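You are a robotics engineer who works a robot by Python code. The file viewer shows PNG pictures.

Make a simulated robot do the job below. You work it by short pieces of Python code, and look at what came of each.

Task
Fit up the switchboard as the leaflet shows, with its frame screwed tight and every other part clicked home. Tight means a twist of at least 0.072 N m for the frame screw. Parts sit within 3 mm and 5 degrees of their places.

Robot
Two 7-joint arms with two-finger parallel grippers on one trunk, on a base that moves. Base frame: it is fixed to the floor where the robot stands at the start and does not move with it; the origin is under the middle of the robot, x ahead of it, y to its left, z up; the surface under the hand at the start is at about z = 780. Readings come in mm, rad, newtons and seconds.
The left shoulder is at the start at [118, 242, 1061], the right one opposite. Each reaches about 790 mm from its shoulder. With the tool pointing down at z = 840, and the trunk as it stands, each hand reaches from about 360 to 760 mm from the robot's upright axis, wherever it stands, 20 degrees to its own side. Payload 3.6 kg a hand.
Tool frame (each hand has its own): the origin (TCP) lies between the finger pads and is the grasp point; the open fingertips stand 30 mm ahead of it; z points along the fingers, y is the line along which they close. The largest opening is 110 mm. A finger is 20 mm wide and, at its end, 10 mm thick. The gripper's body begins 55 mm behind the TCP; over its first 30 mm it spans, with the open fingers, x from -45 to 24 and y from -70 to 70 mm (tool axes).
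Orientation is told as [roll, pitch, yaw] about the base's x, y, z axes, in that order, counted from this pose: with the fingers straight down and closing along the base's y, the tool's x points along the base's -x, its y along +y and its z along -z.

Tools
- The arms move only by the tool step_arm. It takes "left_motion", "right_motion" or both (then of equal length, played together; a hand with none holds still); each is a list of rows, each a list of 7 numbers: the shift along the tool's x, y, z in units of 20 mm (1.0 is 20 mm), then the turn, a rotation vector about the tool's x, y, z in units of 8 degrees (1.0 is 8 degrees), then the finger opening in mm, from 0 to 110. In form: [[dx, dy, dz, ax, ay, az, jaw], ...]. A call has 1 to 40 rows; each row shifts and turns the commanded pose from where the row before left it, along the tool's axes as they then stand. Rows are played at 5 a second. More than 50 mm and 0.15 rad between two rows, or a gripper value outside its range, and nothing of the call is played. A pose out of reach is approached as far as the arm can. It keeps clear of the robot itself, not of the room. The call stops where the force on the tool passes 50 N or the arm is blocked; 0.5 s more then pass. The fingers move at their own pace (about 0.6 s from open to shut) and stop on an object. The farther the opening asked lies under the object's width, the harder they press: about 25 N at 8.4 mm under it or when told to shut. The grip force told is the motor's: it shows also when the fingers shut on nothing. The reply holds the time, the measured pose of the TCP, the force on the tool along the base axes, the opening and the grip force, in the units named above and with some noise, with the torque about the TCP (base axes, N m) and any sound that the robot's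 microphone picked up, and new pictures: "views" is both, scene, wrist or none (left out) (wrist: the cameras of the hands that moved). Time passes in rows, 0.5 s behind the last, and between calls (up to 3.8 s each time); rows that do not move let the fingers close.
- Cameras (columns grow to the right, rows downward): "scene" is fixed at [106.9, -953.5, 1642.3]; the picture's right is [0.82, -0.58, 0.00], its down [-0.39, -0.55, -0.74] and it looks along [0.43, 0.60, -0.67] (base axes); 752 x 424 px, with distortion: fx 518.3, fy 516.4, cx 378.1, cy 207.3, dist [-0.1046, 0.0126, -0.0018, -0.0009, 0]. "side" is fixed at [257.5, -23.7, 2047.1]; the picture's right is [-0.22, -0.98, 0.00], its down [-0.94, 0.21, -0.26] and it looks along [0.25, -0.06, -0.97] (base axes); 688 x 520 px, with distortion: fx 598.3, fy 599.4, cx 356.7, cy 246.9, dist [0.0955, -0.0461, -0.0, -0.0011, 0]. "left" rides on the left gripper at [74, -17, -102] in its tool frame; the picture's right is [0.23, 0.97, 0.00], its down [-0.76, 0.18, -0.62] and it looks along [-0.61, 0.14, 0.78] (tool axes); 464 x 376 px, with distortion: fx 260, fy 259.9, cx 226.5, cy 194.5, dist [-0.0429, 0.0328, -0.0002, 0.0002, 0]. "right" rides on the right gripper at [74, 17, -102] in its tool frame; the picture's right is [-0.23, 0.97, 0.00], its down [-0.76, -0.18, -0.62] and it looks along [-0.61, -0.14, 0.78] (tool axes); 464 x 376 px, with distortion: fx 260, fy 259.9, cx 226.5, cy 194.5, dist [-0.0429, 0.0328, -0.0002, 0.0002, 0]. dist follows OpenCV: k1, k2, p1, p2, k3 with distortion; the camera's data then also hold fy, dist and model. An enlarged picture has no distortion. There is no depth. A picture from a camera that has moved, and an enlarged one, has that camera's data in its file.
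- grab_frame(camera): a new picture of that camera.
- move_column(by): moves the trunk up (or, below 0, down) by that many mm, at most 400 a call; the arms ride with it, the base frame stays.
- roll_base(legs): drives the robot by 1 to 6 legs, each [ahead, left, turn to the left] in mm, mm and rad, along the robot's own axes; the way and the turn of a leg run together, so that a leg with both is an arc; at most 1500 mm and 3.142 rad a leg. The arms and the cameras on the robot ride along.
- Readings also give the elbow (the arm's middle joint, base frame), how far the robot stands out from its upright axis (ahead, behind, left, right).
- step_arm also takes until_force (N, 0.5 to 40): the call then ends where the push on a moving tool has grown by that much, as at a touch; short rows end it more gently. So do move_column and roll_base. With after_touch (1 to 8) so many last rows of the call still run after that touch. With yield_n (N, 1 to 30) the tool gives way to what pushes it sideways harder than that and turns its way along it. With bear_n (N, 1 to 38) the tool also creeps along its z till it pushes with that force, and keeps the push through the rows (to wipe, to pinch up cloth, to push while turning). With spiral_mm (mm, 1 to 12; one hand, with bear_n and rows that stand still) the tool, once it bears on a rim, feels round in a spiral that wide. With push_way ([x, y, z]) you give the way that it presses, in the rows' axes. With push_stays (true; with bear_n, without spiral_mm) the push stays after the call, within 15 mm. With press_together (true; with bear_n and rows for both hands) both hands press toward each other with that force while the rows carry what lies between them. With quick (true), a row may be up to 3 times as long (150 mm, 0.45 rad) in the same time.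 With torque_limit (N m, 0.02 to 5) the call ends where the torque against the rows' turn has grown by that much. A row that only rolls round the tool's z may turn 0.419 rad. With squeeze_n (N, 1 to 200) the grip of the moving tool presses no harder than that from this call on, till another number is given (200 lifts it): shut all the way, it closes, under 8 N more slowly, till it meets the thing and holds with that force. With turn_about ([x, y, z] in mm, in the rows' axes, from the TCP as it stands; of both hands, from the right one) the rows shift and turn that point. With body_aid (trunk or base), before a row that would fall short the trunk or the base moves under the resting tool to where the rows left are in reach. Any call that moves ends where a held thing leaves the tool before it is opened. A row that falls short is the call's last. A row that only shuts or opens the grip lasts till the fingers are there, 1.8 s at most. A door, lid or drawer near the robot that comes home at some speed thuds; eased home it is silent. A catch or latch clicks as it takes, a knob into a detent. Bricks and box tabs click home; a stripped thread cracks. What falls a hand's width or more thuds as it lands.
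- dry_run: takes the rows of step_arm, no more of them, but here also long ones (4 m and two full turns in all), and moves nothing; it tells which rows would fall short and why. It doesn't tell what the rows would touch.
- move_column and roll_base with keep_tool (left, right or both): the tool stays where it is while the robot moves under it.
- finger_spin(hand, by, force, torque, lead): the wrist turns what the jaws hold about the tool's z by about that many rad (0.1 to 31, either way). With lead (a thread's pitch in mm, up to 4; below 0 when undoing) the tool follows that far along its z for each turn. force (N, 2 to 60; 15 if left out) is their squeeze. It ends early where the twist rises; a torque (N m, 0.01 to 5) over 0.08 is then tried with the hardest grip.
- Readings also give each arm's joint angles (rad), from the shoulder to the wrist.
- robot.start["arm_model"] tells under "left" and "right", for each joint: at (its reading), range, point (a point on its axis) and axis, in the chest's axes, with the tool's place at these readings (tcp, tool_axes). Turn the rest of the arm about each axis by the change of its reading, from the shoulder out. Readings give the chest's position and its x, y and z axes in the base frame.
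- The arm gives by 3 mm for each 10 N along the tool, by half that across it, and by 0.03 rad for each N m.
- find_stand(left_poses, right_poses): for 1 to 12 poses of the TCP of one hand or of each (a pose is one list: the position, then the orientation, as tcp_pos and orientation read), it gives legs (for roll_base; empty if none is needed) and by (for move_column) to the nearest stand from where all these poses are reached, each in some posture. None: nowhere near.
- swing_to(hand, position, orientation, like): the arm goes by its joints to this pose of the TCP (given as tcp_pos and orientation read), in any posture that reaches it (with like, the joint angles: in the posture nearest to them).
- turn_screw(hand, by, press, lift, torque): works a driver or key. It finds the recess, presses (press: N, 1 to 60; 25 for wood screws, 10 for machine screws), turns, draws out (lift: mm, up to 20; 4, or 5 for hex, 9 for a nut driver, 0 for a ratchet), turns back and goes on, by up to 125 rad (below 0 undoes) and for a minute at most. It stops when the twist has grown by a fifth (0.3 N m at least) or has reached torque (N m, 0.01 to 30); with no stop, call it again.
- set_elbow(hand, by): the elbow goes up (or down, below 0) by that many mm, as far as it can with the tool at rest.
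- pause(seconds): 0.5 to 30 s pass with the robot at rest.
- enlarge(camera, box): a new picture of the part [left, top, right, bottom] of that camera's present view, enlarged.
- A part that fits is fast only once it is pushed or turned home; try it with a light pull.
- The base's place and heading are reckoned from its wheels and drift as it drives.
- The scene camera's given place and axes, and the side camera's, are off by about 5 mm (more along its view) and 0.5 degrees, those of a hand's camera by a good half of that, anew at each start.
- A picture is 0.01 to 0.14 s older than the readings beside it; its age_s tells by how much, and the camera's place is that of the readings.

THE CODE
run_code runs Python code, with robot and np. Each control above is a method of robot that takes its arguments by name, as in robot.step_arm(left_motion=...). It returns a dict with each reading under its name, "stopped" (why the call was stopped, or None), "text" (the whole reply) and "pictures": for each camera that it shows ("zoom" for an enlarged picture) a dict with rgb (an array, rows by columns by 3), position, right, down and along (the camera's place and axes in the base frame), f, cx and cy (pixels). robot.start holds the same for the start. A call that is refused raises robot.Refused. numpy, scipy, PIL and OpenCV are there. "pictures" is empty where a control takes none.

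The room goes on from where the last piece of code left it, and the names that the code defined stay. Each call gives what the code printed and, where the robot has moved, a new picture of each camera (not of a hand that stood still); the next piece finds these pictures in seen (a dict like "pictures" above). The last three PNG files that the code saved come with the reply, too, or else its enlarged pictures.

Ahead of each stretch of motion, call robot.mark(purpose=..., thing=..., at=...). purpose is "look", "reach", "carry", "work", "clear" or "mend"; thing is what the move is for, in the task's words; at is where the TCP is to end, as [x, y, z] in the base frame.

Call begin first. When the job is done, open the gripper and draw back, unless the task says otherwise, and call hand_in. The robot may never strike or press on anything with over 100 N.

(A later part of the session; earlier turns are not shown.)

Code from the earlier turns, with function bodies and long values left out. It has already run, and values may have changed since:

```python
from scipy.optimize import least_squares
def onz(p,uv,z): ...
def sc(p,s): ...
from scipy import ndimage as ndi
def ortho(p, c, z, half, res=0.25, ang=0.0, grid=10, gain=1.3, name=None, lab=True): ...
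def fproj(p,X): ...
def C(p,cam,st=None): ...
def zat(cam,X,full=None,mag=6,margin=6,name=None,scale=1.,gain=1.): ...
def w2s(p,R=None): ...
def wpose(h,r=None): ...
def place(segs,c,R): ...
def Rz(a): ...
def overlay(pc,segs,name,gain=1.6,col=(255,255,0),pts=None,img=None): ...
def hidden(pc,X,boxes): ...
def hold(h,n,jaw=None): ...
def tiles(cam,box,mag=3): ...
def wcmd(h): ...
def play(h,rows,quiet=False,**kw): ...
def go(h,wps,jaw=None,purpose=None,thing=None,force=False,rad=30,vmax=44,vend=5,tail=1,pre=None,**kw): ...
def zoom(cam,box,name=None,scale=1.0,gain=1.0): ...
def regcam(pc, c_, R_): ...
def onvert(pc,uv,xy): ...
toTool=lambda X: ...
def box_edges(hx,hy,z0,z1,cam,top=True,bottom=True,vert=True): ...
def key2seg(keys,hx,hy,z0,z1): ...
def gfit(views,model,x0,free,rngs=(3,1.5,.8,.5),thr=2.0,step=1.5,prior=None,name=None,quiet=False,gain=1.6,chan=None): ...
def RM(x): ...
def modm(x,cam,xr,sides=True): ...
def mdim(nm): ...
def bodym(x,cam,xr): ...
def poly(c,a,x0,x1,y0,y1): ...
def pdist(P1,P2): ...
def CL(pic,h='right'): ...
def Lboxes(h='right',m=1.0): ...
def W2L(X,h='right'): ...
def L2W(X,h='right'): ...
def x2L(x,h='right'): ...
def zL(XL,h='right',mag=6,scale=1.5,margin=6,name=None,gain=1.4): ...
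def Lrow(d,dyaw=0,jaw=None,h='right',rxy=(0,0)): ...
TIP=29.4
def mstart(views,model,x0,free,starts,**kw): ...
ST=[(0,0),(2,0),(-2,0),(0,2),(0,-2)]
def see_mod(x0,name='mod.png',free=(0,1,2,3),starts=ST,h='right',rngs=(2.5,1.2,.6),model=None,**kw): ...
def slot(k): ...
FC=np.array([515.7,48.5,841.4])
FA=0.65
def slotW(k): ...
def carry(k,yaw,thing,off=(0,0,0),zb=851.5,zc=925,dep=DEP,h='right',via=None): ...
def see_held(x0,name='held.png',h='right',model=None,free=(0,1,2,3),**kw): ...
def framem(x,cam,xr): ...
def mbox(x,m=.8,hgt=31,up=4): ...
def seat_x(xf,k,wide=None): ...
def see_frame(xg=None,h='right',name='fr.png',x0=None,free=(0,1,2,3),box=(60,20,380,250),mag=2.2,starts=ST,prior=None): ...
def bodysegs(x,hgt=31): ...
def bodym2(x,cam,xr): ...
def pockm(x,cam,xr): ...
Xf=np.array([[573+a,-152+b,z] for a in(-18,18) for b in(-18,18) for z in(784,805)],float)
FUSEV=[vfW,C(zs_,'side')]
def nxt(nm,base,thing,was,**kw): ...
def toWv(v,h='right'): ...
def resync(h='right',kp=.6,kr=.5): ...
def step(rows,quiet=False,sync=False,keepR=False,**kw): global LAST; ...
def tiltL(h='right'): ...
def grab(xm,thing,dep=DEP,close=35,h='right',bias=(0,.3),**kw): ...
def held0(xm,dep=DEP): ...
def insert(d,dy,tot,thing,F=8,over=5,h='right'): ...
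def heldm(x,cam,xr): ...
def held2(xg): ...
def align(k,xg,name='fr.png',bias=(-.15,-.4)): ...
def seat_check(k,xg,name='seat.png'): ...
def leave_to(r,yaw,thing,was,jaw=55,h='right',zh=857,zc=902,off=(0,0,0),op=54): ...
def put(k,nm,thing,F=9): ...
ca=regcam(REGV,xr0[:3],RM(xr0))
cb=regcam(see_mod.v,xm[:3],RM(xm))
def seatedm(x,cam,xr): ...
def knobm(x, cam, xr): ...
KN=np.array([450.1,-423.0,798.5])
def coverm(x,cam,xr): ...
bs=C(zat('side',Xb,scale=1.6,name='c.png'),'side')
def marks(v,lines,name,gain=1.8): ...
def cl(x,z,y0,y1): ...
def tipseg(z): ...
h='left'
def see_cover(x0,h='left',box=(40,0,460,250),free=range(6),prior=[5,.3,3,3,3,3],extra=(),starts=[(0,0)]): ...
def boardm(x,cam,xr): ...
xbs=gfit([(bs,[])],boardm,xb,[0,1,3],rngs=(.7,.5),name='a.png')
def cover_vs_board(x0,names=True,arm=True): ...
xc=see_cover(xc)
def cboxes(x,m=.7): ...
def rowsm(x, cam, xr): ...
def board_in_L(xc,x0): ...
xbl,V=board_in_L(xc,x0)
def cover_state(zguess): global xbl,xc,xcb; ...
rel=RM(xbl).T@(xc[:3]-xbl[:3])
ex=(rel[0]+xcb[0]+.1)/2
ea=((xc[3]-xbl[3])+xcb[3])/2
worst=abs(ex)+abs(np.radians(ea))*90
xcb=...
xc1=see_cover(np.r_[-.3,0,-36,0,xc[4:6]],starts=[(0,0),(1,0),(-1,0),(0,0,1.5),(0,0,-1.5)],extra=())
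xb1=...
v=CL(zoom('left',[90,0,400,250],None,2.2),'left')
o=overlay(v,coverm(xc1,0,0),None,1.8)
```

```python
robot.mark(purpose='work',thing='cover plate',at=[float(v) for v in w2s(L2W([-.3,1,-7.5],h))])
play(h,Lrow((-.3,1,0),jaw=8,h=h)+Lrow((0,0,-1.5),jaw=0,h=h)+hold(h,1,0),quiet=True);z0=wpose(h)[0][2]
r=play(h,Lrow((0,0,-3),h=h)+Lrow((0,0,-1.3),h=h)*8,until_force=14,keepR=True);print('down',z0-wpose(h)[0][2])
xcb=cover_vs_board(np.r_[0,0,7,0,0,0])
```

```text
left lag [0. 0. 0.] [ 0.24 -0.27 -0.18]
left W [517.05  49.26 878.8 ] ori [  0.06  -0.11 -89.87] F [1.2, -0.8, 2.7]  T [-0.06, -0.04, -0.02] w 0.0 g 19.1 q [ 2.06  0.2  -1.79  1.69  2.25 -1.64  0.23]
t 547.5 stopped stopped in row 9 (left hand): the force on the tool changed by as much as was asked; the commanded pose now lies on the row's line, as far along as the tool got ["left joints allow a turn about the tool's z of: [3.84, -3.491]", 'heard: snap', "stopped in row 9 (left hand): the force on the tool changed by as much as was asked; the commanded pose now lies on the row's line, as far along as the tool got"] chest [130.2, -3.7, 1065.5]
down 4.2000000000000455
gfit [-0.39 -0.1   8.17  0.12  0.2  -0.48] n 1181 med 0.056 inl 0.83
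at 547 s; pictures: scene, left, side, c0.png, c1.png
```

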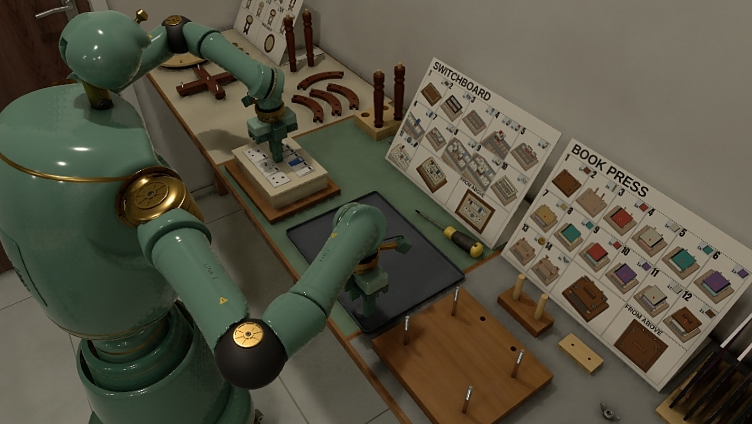

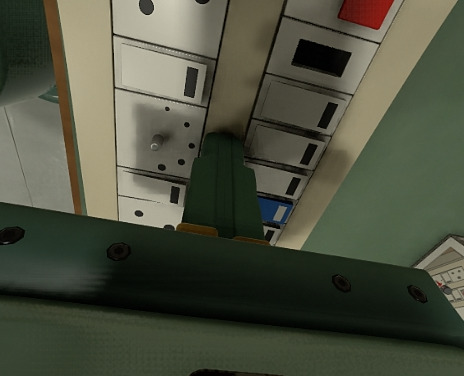

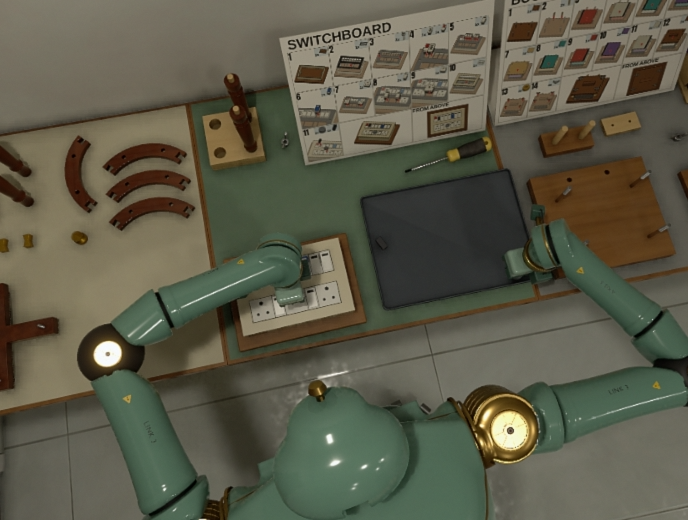

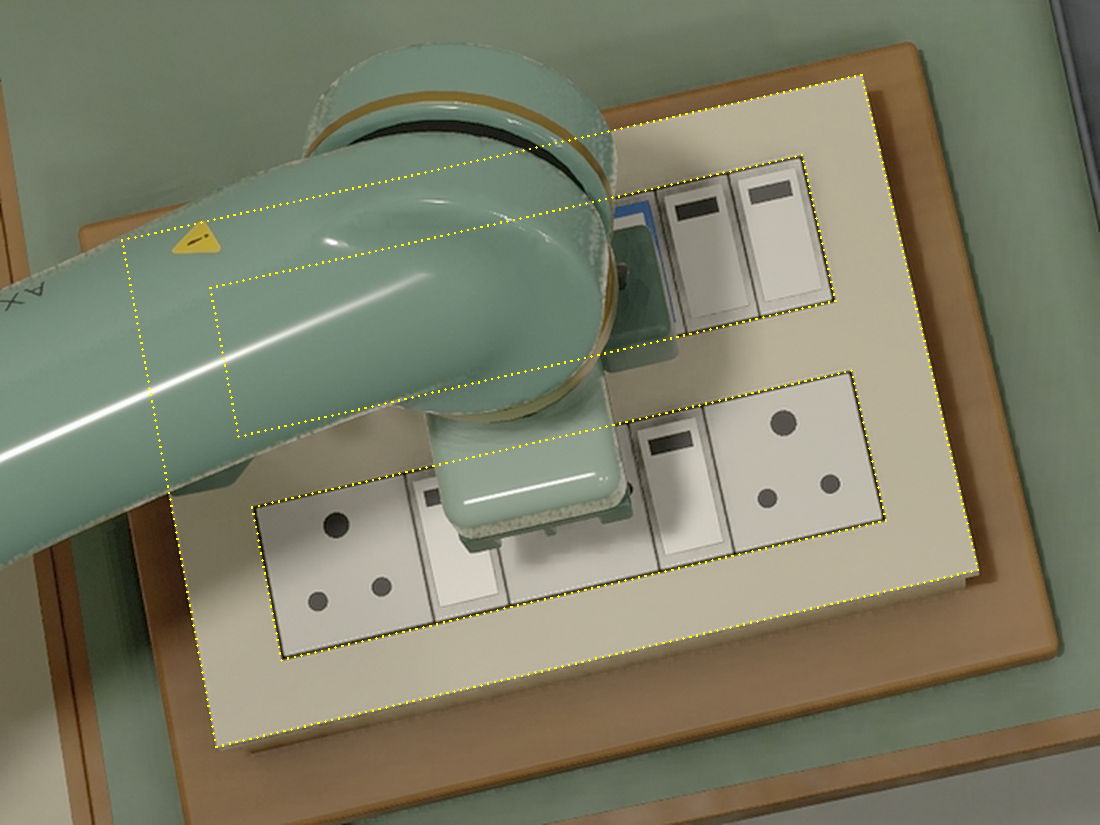

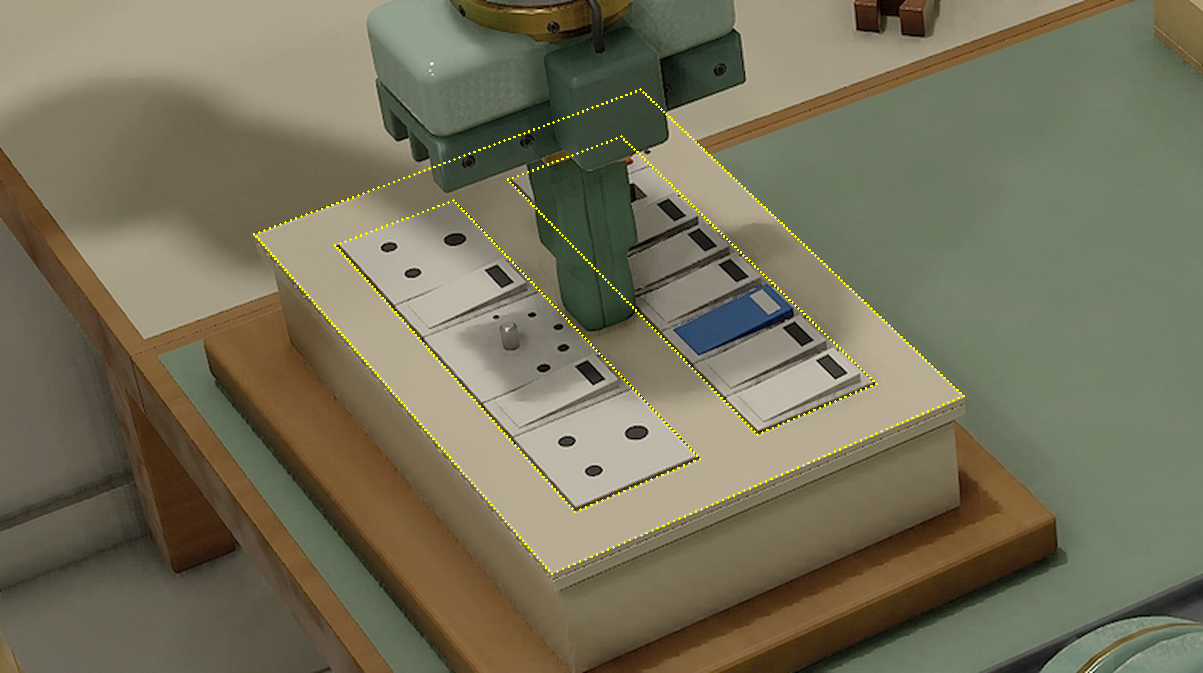

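```python
k0=W2L(KN);print(k0.round(2))
def knob2(x,cam,xr):
    c=np.array(x[:3]);v=cam-np.array(xr[:3]);a0=np.arctan2(v[1],v[0]);sg=[]
    P=lambda a,r,z:c+np.array([r*np.cos(a),r*np.sin(a),z])
    t=a0+np.radians(np.arange(110,251,10));sg+=[(P(a,x[3]-.2,-.5),P(b,x[3]-.2,-.5)) for a,b in zip(t[:-1],t[1:])]
    t=a0+np.radians(np.arange(-60,61,10));sg+=[(P(a,x[3],-x[4]),P(b,x[3],-x[4])) for a,b in zip(t[:-1],t[1:])]
    return sg
vk=zL(np.array([k0+[a,b,z] for a in(-16,16) for b in(-16,16) for z in(0,-14)]),scale=1.8)
xk=mstart([(vk,Lboxes())],knob2,np.r_[k0,13,14],[0,1,3,4],ST,rngs=(2,1,.5),step=1,thr=1.2,name='a.png',gain=2.2)
xk_=gfit([(vk,Lboxes())],knob2,np.r_[xk[:3],13,xk[4]],[0,1,2,4],rngs=(.6,.4),step=1,thr=1.2)
```

```text
[ -2.77   1.57 -42.81]
gfit [ -0.7    1.64 -42.81  12.94  14.03] n 52 med 0.019 inl 1.00
gfit [ -0.78   1.28 -43.53  13.    14.1 ] n 52 med 0.022 inl 1.00
at 547 s; pictures: a.png
```

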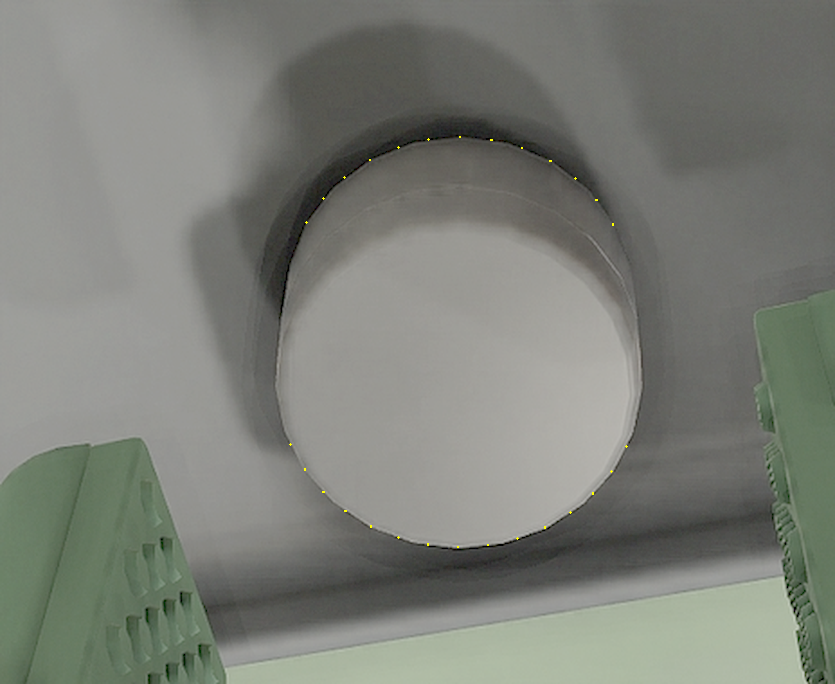

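```python
h='left';p0=wcmd(h)[0]
go(h,[((p0[0],p0[1],p0[2]+45),None),((p0[0]-15,p0[1]+110,965),-86),((445,365,985),-80)],[0,30,56],'clear','cover plate',rad=25,quiet=True) if False else None
go(h,[((p0[0],p0[1],p0[2]+45),None),((p0[0]-15,p0[1]+110,965),-86),((445,365,985),-80)],56,'clear','cover plate',rad=25,pre=Lrow((0,0,4),jaw=0,h=h)+Lrow((0,0,10),jaw=0,h=h)) if False else None
robot.mark(purpose='clear',thing='cover plate',at=[float(v) for v in w2s((445,365,985))])
play(h,Lrow((0,0,4),jaw=0,h=h)+Lrow((0,0,12),jaw=0,h=h),quiet=True);p0=wcmd(h)[0]
go(h,[((p0[0],p0[1],p0[2]+30),None),((p0[0]-15,p0[1]+110,965),-86),((445,365,985),-80)],56,None,None,rad=25)
h='right';KD=9
Xb=np.array([[515+a,48+b,z] for a in(-85,85) for b in(-120,120) for z in(835,862)],float)
zat('side',Xb,scale=1.5,name='a.png',gain=1.2)
grab(np.r_[-.75,1.45,-43.1,0],'knob',dep=KD,close=16,bias=(0,0))
t=slotW('n3');zt_=841.4+8+9.55+4+14+TIP-KD;p0=wcmd(h)[0];print(zt_)
go(h,[((p0[0],p0[1],p0[2]+50),None),((p0[0]+5,p0[1]+80,910),None),((t[0]-1,t[1]-14,914),-180+FA),((t[0],t[1],zt_),-180+FA)],None,'carry','knob',rad=22,tail=2)
```

```text
rows 13
left lag [-1.08  0.56  1.7 ] [-0.07 -0.25 -0.07]
left W [443.92 365.57 986.7 ] ori [  0.23  -0.11 -80.07] F [0.4, 0.2, -0.5]  T [0.02, 0.04, -0.01] w 55.9 g 0.2 q [ 2.39  1.16 -1.83  2.02  2.58 -2.09  0.02]
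t 551.2 stopped None ["left joints allow a turn about the tool's z of: [3.491, -3.316]"] chest [130.3, -3.6, 1065.6]
grip 24.9 21.9 F [0.3, 0.9, 1.0] z [ 451.6 -422.7  817.2] tilt [ 0.   -0.11]
897.3499999999999
rows 18
right lag [-0.75 -0.31  0.65] [ 0.29 -0.05 -0.01]
right W [481.05  47.81 898.  ] ori [  -0.29    0.06 -179.36] F [-0.3, 0.3, -0.8] [-0.01, 0.28, -0.17] T [-0.02, 0.01, 0.03] w 24.9 g 22.0 q [ 1.96  0.24 -1.6   1.82 -2.07  1.87  1.12]
t 556.5 stopped None ["right joints allow a turn about the tool's z of: [2.269, -4.189]"] chest [130.2, -3.8, 1066.3]
at 557 s; pictures: scene, right, left, side, a.png
```

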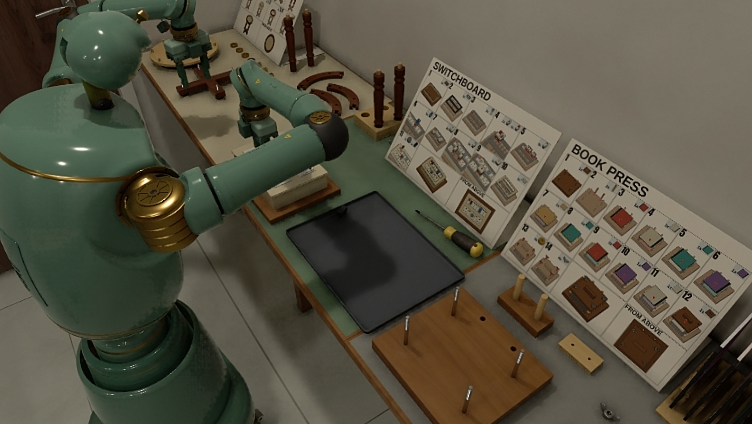

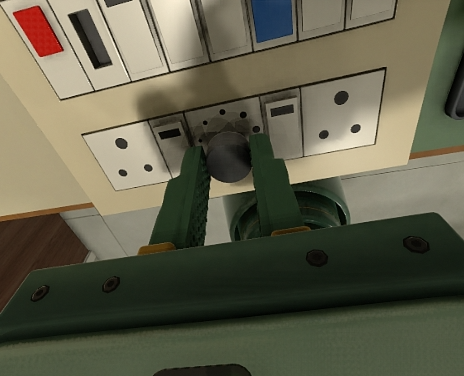

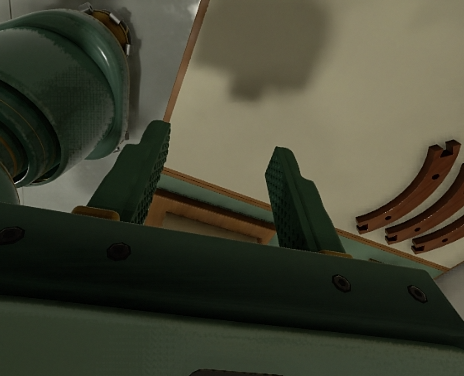

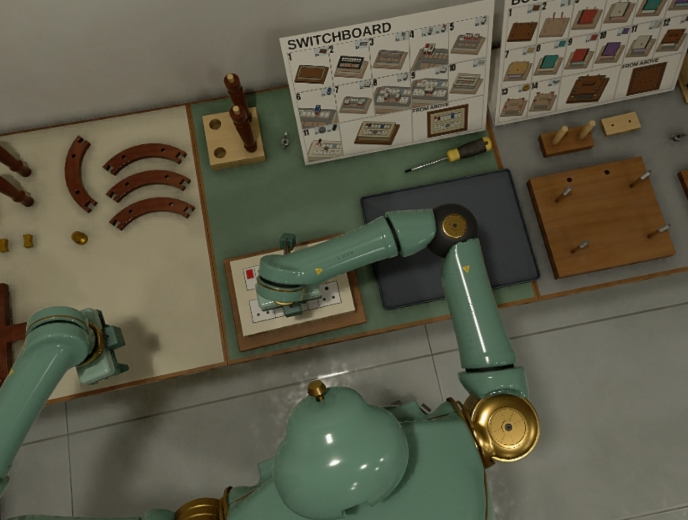

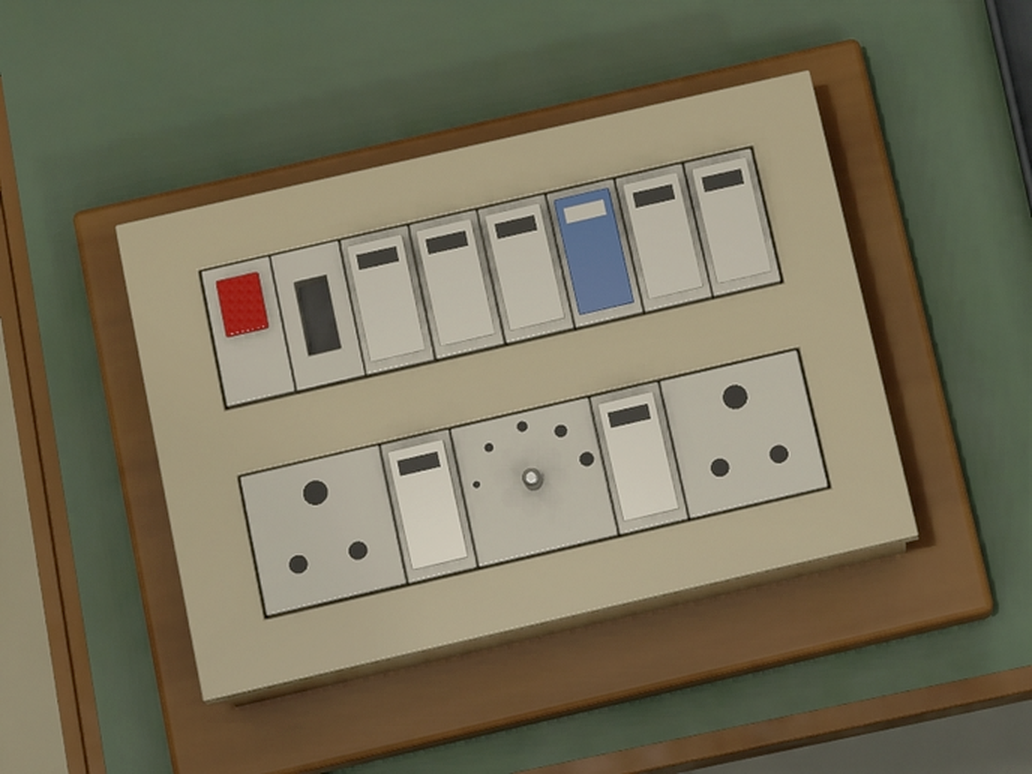

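```python
def blob(v,X,rmm,dark=.62):
    # centre of a dark dot near X, found in a plane-true patch (camera v given in the plane's axes)
    im=ortho(v,X,X[2],(rmm,rmm),res=.05).astype(float).mean(2);n=im.shape[0]
    im=ndi.gaussian_filter(im,2);lo=np.percentile(im,2);hi=np.percentile(im,70);m=im<(lo+hi)/2
    lab,k=ndi.label(m);best=None
    for i in range(1,k+1):
        q=ndi.binary_fill_holes(lab==i)
        if q[0].any() or q[-1].any() or q[:,0].any() or q[:,-1].any(): continue
        if best is None or q.sum()>best.sum():best=q
    if best is None or best.sum()<300: return None
    r_,c_=ndi.center_of_mass(best);return np.array([X[0]+rmm-(r_+.5)*.05,X[1]+rmm-(c_+.5)*.05,X[2]]),np.sqrt(best.sum()/np.pi)*.05
DOT=[]
for uv in((374,224),(460,250),(502,321),(485,396),(422,443)):
    X=onz(cb,[uv],0)[0];a=blob(cb,X,3.5);b=blob(ca,X,3.5);print(a,b);DOT.append((a[0]+b[0])/2+slot('n3')+[0,0,8])
bsr=regcam(bs,xbs[:3],RM(xbs));HOLE=[]
for uv in((320,527),(301,608),(368,593),(794,419),(777,499),(844,483)):
    a=blob(bsr,onz(bsr,[uv],8)[0],6.5);print(a);HOLE.append(a[0])
```

```text
(array([ 3.06, 17.55,  0.  ]), np.float64(1.162079899204324)) (array([ 2.7 , 17.78,  0.  ]), np.float64(1.1878167242927893))
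(array([13.76, 11.38,  0.  ]), np.float64(1.4581872443920645)) (array([13.39, 11.62,  0.  ]), np.float64(1.4820047957642228))
(array([17.99, -0.24,  0.  ]), np.float64(1.7487601984007897)) (array([17.59,  0.02,  0.  ]), np.float64(1.7711419842410312))
(array([ 13.77, -11.85,   0.  ]), np.float64(2.0435815879801167)) (array([ 13.33, -11.61,   0.  ]), np.float64(2.0618022528808444))
(array([  3.06, -18.04,   0.  ]), np.float64(2.3356017799433864)) (array([  2.6 , -17.81,   0.  ]), np.float64(2.3586566167581924))
(array([-22.01,  67.41,   8.  ]), np.float64(3.869945754780983))
(array([-43.  ,  76.84,   8.  ]), np.float64(2.8882704759356757))
(array([-42.96,  57.84,   8.  ]), np.float64(2.8926754282249503))
(array([-21.88, -67.49,   8.  ]), np.float64(3.861711818314592))
(array([-42.89, -58.02,   8.  ]), np.float64(2.8888214622962654))
(array([-42.86, -77.01,   8.  ]), np.float64(2.8791639777792044))
at 557 s; pictures: none, as the robot has not moved
```

```python
PTS=[(np.array([-34+18*np.cos(a),18*np.sin(a),8]),3.4) for a in np.radians([80,40,0,-40,-80])]
for s in(67.5,-67.5): PTS+=[(np.array([-22,s,8.]),6.5),(np.array([-43,s+9.5,8.]),5.5),(np.array([-43,s-9.5,8.]),5.5)]
def board_by_dots(x0,occ,h='right',box=(60,40,400,220),free=range(6)):
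    T=[CL(sc(t,1.3),h) for t in tiles(h,box,2.6)];x=np.array(x0,float)
    for it in range(3):
        obs=[]
        for X,r in PTS:
            XL=(x[:3]+RM(x)@X)[None]
            for t in T:
                uv=fproj(t,XL)[0];H,W=t['rgb'].shape[:2];m=r*t['f']/130+3
                if not(m<uv[0]<W-m and m<uv[1]<H-m) or hidden(t,XL,occ)[0]: continue
                tb=regcam(t,x[:3],RM(x));b=blob(tb,X,r+(1.5 if it==0 else 0))
                if b is not None and np.linalg.norm(b[0]-X)<3: obs.append((t,X,fproj(tb,b[0][None])[0]))
        def f(v):
            y=x.copy();y[list(free)]=v
            return np.concatenate([(fproj(t,(y[:3]+RM(y)@X)[None])[0]-uv)*150/t['f'] for t,X,uv in obs]+[(y[4:6]-x0[4:6])*.1])
        s=least_squares(f,x[list(free)],loss='cauchy',f_scale=.2);x[list(free)]=s.x
    print('dots',x.round(2),len(obs),'res',np.abs(s.fun).round(2).max(),np.median(np.abs(s.fun)).round(3));return x
kh0=np.array([0,0,-(TIP-KD)])
vk=zL(np.array([kh0+[a,b,z] for a in(-22,22) for b in(-20,22) for z in(0,-14)]),scale=1.8)
xk=mstart([(vk,Lboxes(m=.5))],knob2,np.r_[kh0,13,14],[0,1,2],[(0,0),(0,1),(0,-1)],rngs=(1.5,.8,.5),step=1,thr=1.2,name='a.png',gain=2.2,prior=[.3,3,1])
kbox=[(xk[:3],np.eye(3),np.array([-12,-12,-14.]),np.array([12,12,0.]))]
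xbd=board_by_dots(x2L(np.r_[FC,FA,0,0]),Lboxes()+kbox)
pin=xbd[:3]+RM(xbd)@[-34,0,8+9.55];print('pin top',pin.round(2),'knob bottom',(xk[:3]-[0,0,14]).round(2))
```

```text
gfit [ -0.04  -0.11 -20.35  13.    14.  ] n 50 med 0.023 inl 0.98
dots [  0.43  35.3  -55.41  89.85  -0.36   0.09] 20 res 0.03 0.008
pin top [  0.24   1.33 -37.81] knob bottom [ -0.04  -0.11 -34.35]
at 557 s; pictures: a.png
```

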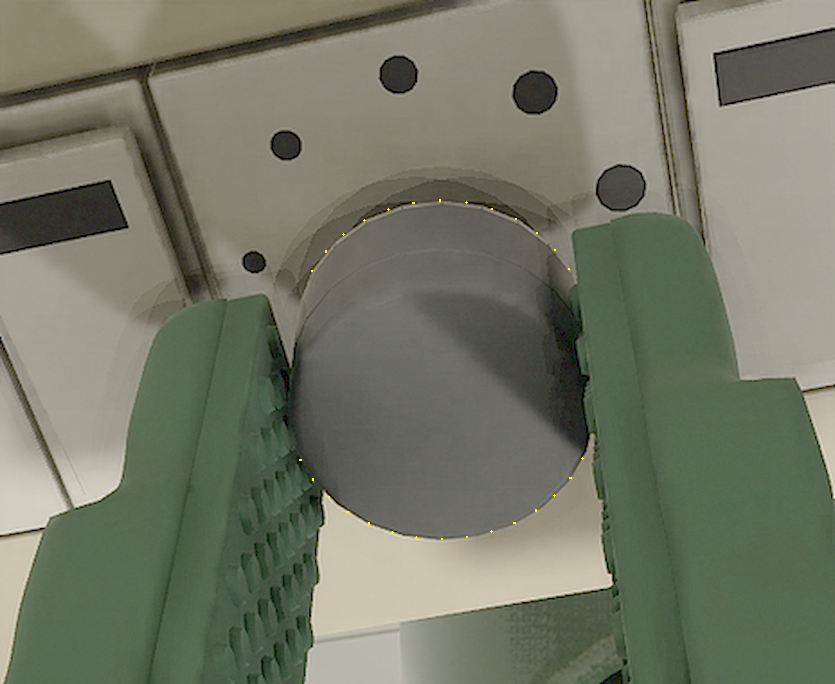

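```python
insert(np.array([.28,1.4,-3.5]),0,-13.0,'knob',F=9)
xk2=mstart([(zL(np.array([kh0+[a,b,z] for a in(-22,22) for b in(-20,22) for z in(0,-14)]),scale=1.8),Lboxes(m=.5))],knob2,xk,[0,1,2],[(0,0),(0,1),(0,-1)],rngs=(1.5,.8,.5),step=1,thr=1.2,name='a.png',gain=2.2,prior=[.3,3,1])
x0=xbd.copy();x0[:3]+=[-.28,-1.4,12.8];xbd2=board_by_dots(x0,Lboxes()+kbox)
print('knob bottom in board',(RM(xbd2).T@(xk2[:3]-[0,0,14]-xbd2[:3])).round(2))
```

```text
down 13.2 of 13.0 F [-0.1, 1.6, 2.5] ['heard: snap'] stopped in row 10 (r / 10
gfit [ -0.02  -0.11 -20.3   13.    14.  ] n 50 med 0.027 inl 0.98
dots [  0.22  34.27 -42.05  89.87  -0.49   0.1 ] 16 res 0.03 0.01
knob bottom in board [-34.39   0.1    7.69]
at 559 s; pictures: scene, right, side, a.png
```

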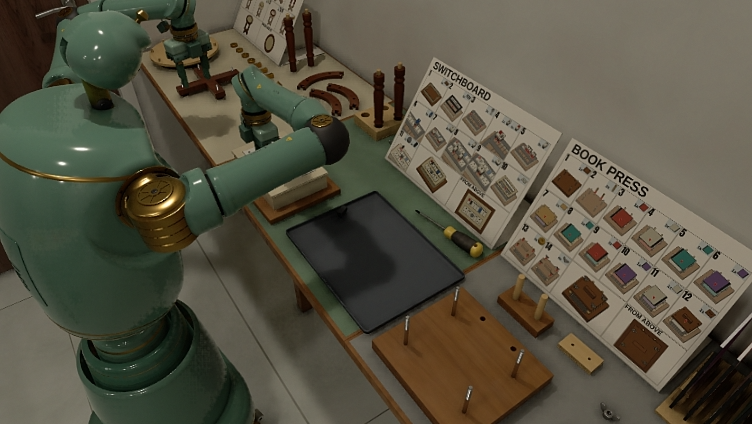

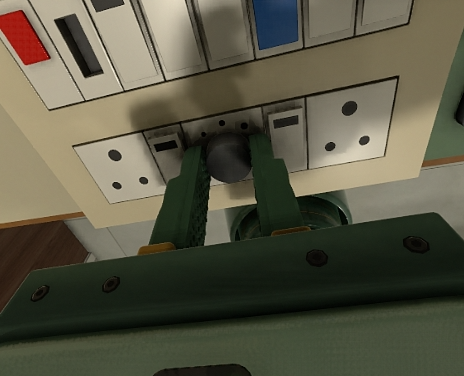

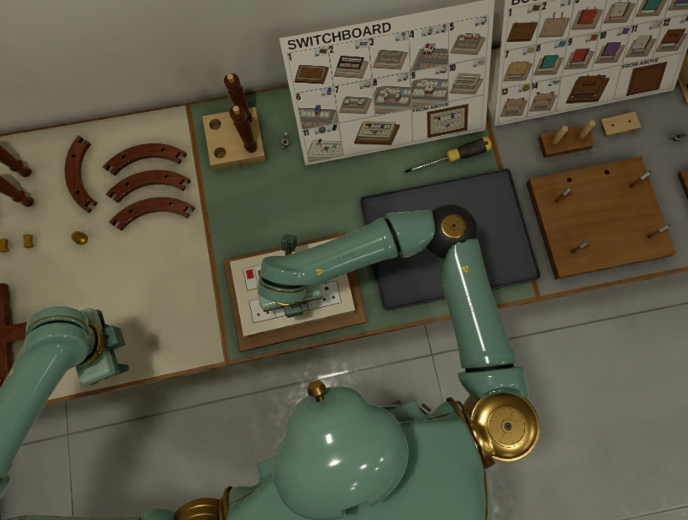

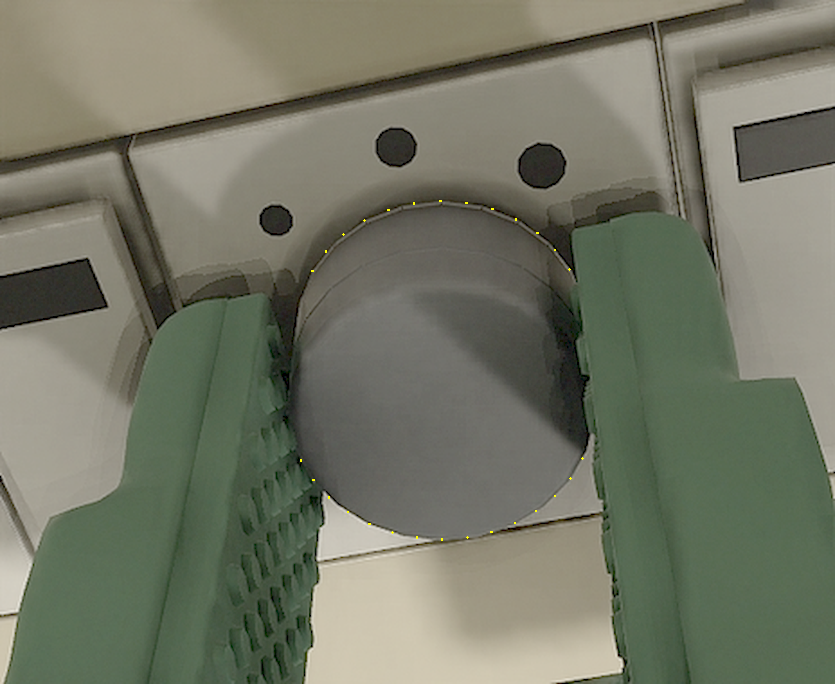

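```python
fs_=C(zat('side',Xf,scale=1.4),'side');fc_=C(zat('scene',Xf,scale=1.4),'scene')
def fusem(x,cam,xr):
    cl_=RM(xr).T@(cam-xr[:3]);k=box_edges(xr[6],xr[7],-xr[8],0,cl_)
    return place(key2seg(k,x[6],x[7],-x[8],0),x[:3],RM(x))
x0=np.r_[572,-151,803,24,0,0,13,6.5,9]
S=[(a,b,c) for a in(-2,0,2) for b in(-2,0,2) for c in(-3,0,3)]
xfu=mstart([(fs_,[]),(fc_,[])],fusem,x0,[0,1,2,3,6,7,8],S,rngs=(2.5,1.2,.6),step=1,thr=1.2,name='u%d.png',gain=2.2,prior=[9,9,9,9,2,2,3])
v=FUSEV[-1]
xfh=mstart([(v,[])],fusem,xfu,[0,1,3,6,7,8],ST,rngs=(2,1,.5),step=1,thr=1.2,name='a.png',gain=2.2,prior=[9,9,9,2,2,3])
```

```text
gfit [ 574.56 -153.77  800.64   22.76    0.      0.     11.48    6.88    9.8 ] n 95 med 0.046 inl 0.94
gfit [ 574.32 -155.32  800.64   23.8     0.      0.     13.71    6.59   10.65] n 140 med 0.021 inl 0.94
at 559 s; pictures: u0.png, u1.png, a.png
```

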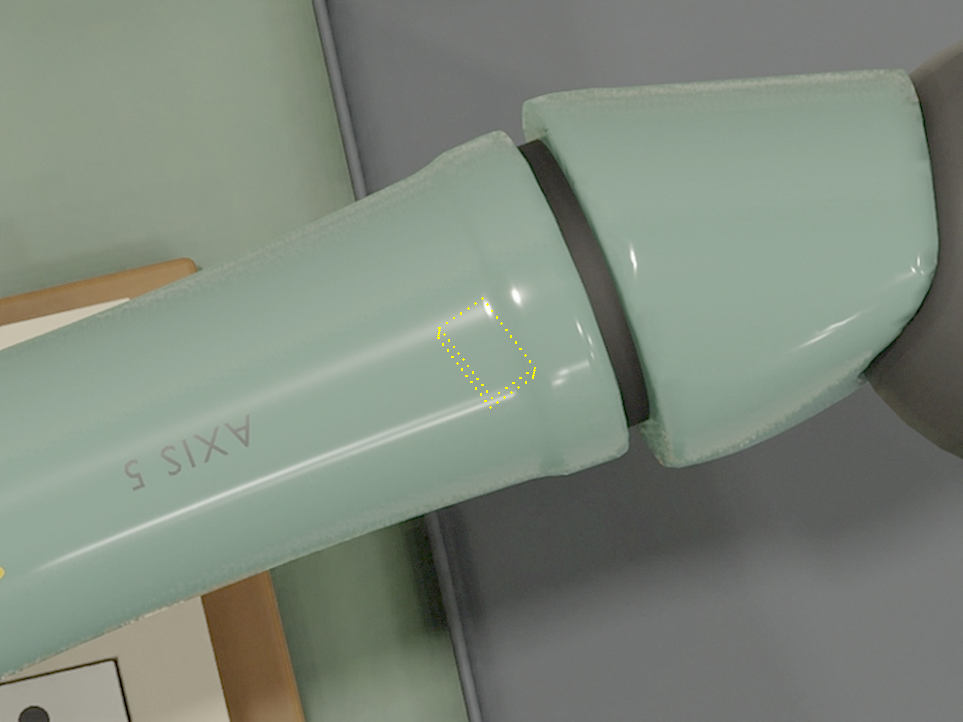

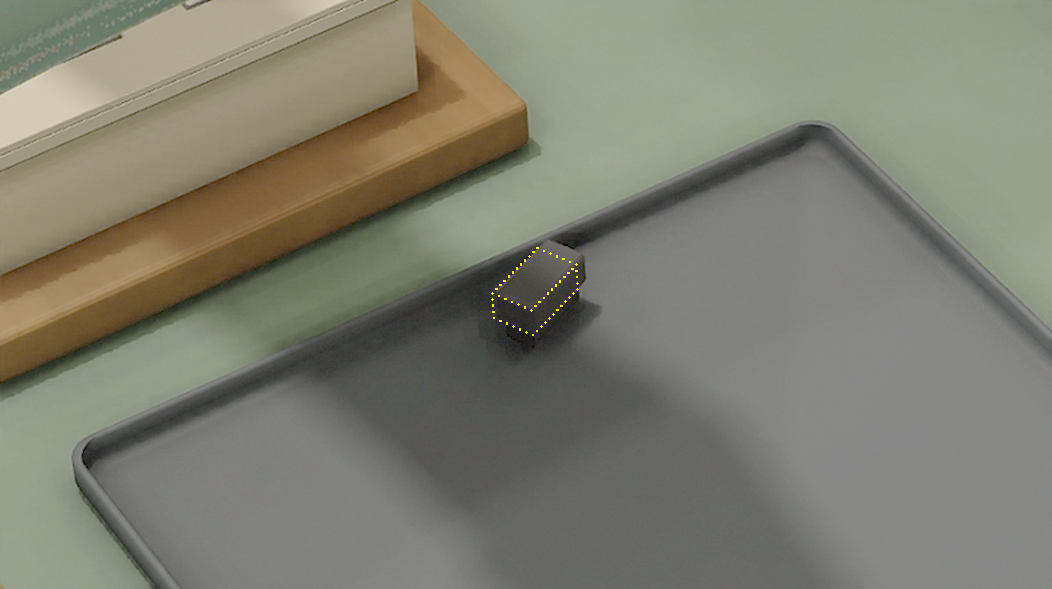

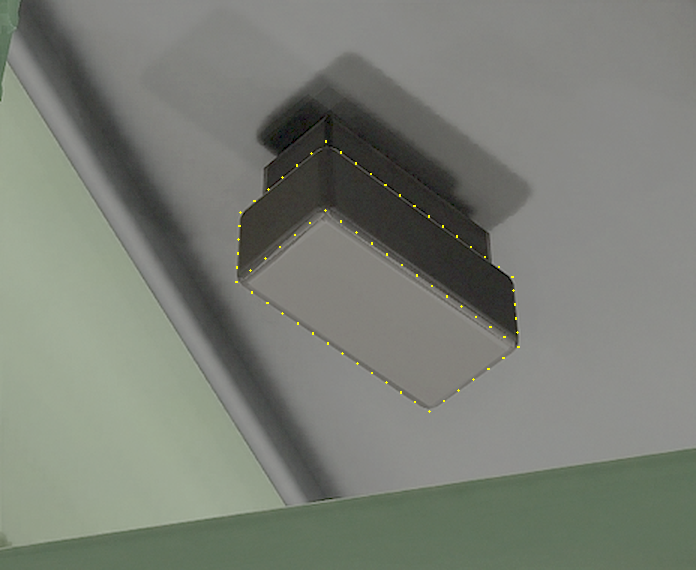

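```python
for z in(801,803,805):
    out=[]
    for v in FUSEV:
        c=v['position'];p=c+(xfh[:3]-c)*0  # start from the side-camera place
        x0=np.r_[575.5,-154,z,23.8,0,0,13.5,6.5,10.5]
        try:
            y=mstart([(v,[])],fusem,x0,[0,1,3],[(a,b) for a in(-2.5,0,2.5) for b in(-2.5,0,2.5)],rngs=(2,1,.5),step=1,thr=1.2,quiet=True);out.append((*y[[0,1,3]].round(1),round(gfit.q[2],2)))
        except Exception as e: out.append(None)
    print(z,[tuple(map(float,o)) if o else None for o in out])
def plugm(x,cam,xr):
    cl_=RM(xr).T@(cam-xr[:3]);k=box_edges(xr[6],xr[7],-xr[8],-xr[8]+4,cl_,top=False)
    return place(key2seg(k,x[6],x[7],-x[8],-x[8]+4),x[:3],RM(x))
gfit([(FUSEV[-1],[])],plugm,np.r_[xfh[:6],12,5,18],[6,7,8],rngs=(1.5,.8,.5),step=.7,thr=1,name='a.png',gain=2.4,prior=[1,.3,3])
```

```text
801 [(577.6, -153.9, 24.1, 0.88), (575.9, -155.3, 23.4, 0.69), (575.7, -155.4, 24.5, 0.88), (575.2, -154.5, 23.8, 0.89), (574.9, -155.5, 25.0, 0.87)]
803 [(576.3, -154.5, 24.3, 0.97), (575.6, -155.1, 22.7, 0.64), (576.4, -154.0, 23.6, 0.91), (576.7, -155.9, 24.7, 0.88), (576.4, -156.2, 23.8, 0.95)]
805 [(574.6, -155.2, 24.2, 0.87), (575.2, -154.9, 22.7, 0.72), (575.9, -155.3, 25.7, 0.87), (578.3, -157.2, 25.5, 0.82), (578.0, -157.0, 24.5, 0.87)]
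gfit [ 574.32 -155.32  800.64   23.8     0.      0.     12.15    5.07   17.92] n 58 med 0.019 inl 0.98
at 559 s; pictures: a.png
```

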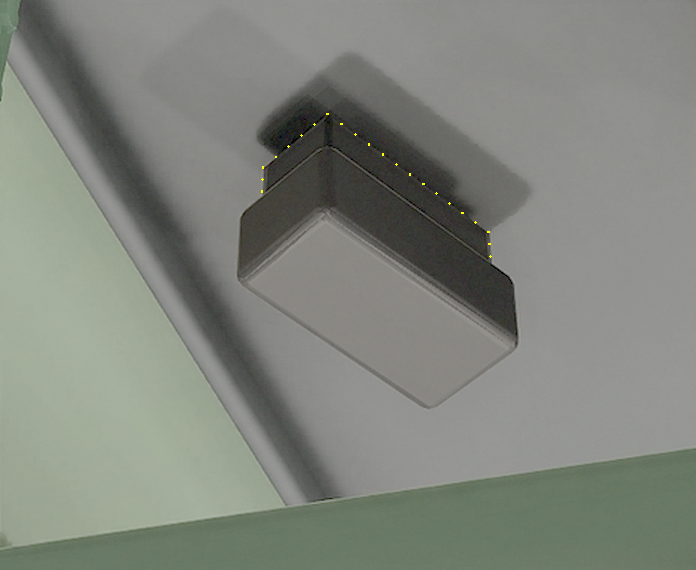

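```python
FU=np.r_[576.1,-155.0,802.8,24.0,0,0,13.55,6.5,10.5]
leave_to(FU,24-270,'fuse','knob',jaw=38,zh=846,zc=908,op=33)
x0=x2L(FU);print(x0.round(2))
xm=see_mod(x0,model=fusem,free=(0,1,2,3),step=1,thr=1.2,gain=2.4,prior=[9,9,.7,9])
print(gfit([(see_mod.v,Lboxes())],fusem,xm,[0,1,3,6,7,8],rngs=(.7,.4),step=1,thr=1.2))
```

```text
rows 14
right lag [ 0.45 -0.13  0.6 ] [0.27 0.25 0.22]
right W [ 576.55 -155.13  846.6 ] ori [  0.11  -0.34 114.22] F [0.2, 0.3, 0.3]  T [0.01, -0.04, -0.01] w 37.9 g 0.0 q [ 1.8   0.82 -1.57  1.88 -2.21  1.87  1.76]
t 563.5 stopped None ["right joints allow a turn about the tool's z of: [1.571, -4.887]"] chest [130.1, -3.9, 1066.3]
[  0.27  -0.04 -43.8  179.78  -0.34  -0.12  13.55   6.5   10.5 ]
gfit [  0.97   2.32 -40.99 180.01  -0.34  -0.12  13.55   6.5   10.5 ] n 135 med 0.070 inl 0.94
gfit [  0.92   2.3  -40.99 179.44  -0.34  -0.12  13.64   6.37  10.59] n 135 med 0.018 inl 0.93
[  0.92   2.3  -40.99 179.44  -0.34  -0.12  13.64   6.37  10.59]
at 564 s; pictures: scene, right, side, mod.png
```

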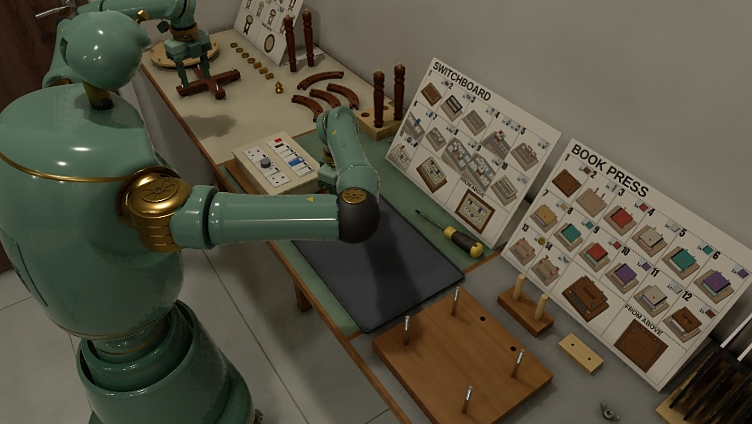

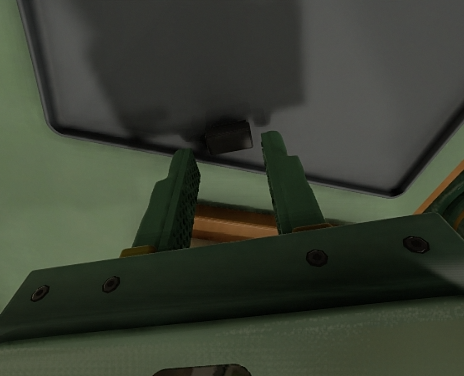

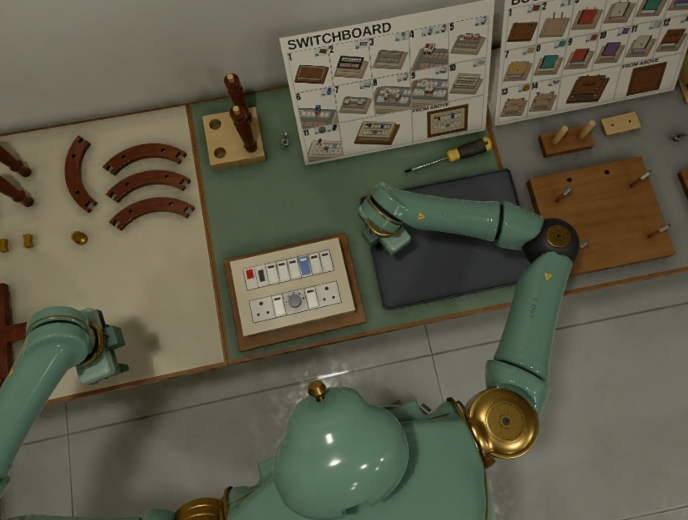

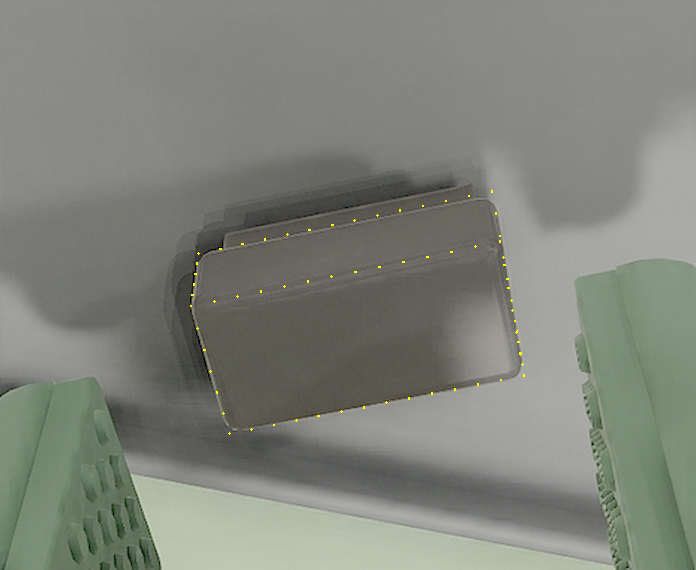

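```python
FD=7.0
r=grab(np.r_[.7,1.2,-43.0,179.6],'fuse',dep=FD,close=17,bias=(0,0))
wf=r['right_grip_width']
t=slotW('f2');zt_=841.4+8+6+19+TIP-FD;p0=wcmd(h)[0];print(zt_)
if 24<wf<30:
    go(h,[((p0[0],p0[1],p0[2]+62),None),((p0[0]-7,p0[1]+62,912),-252),((t[0]+1,t[1]-14,912),-270+FA),((t[0]+.8,t[1],zt_),-270+FA)],None,'carry','fuse',rad=22,tail=2)
    vh=zL(np.array([[a,b,z] for a in(-20,20) for b in(-12,16) for z in(-22,-47)]),scale=2,name='a.png',gain=2.0)
```

```text
grip 27.0 25.1 F [-0.3, -0.5, 0.3] z [ 576.4 -155.1  824.7] tilt [0.17 0.06]
896.8
rows 13
right lag [-1.22  0.78 -0.4 ] [-0.29 -0.12 -0.21]
right W [548.54 105.91 896.4 ] ori [-0.11  0.29 90.44] F [0.4, 0.5, -0.4] [0.41, 0.05, -0.11] T [0.0, -0.01, -0.02] w 27.0 g 24.9 q [ 1.85  0.03 -1.48  1.36 -2.27  2.04  2.36]
t 567.9 stopped None ["right joints allow a turn about the tool's z of: [0.873, -5.411]"] chest [130.2, -3.8, 1066.3]
at 568 s; pictures: scene, right, side, a.png
```

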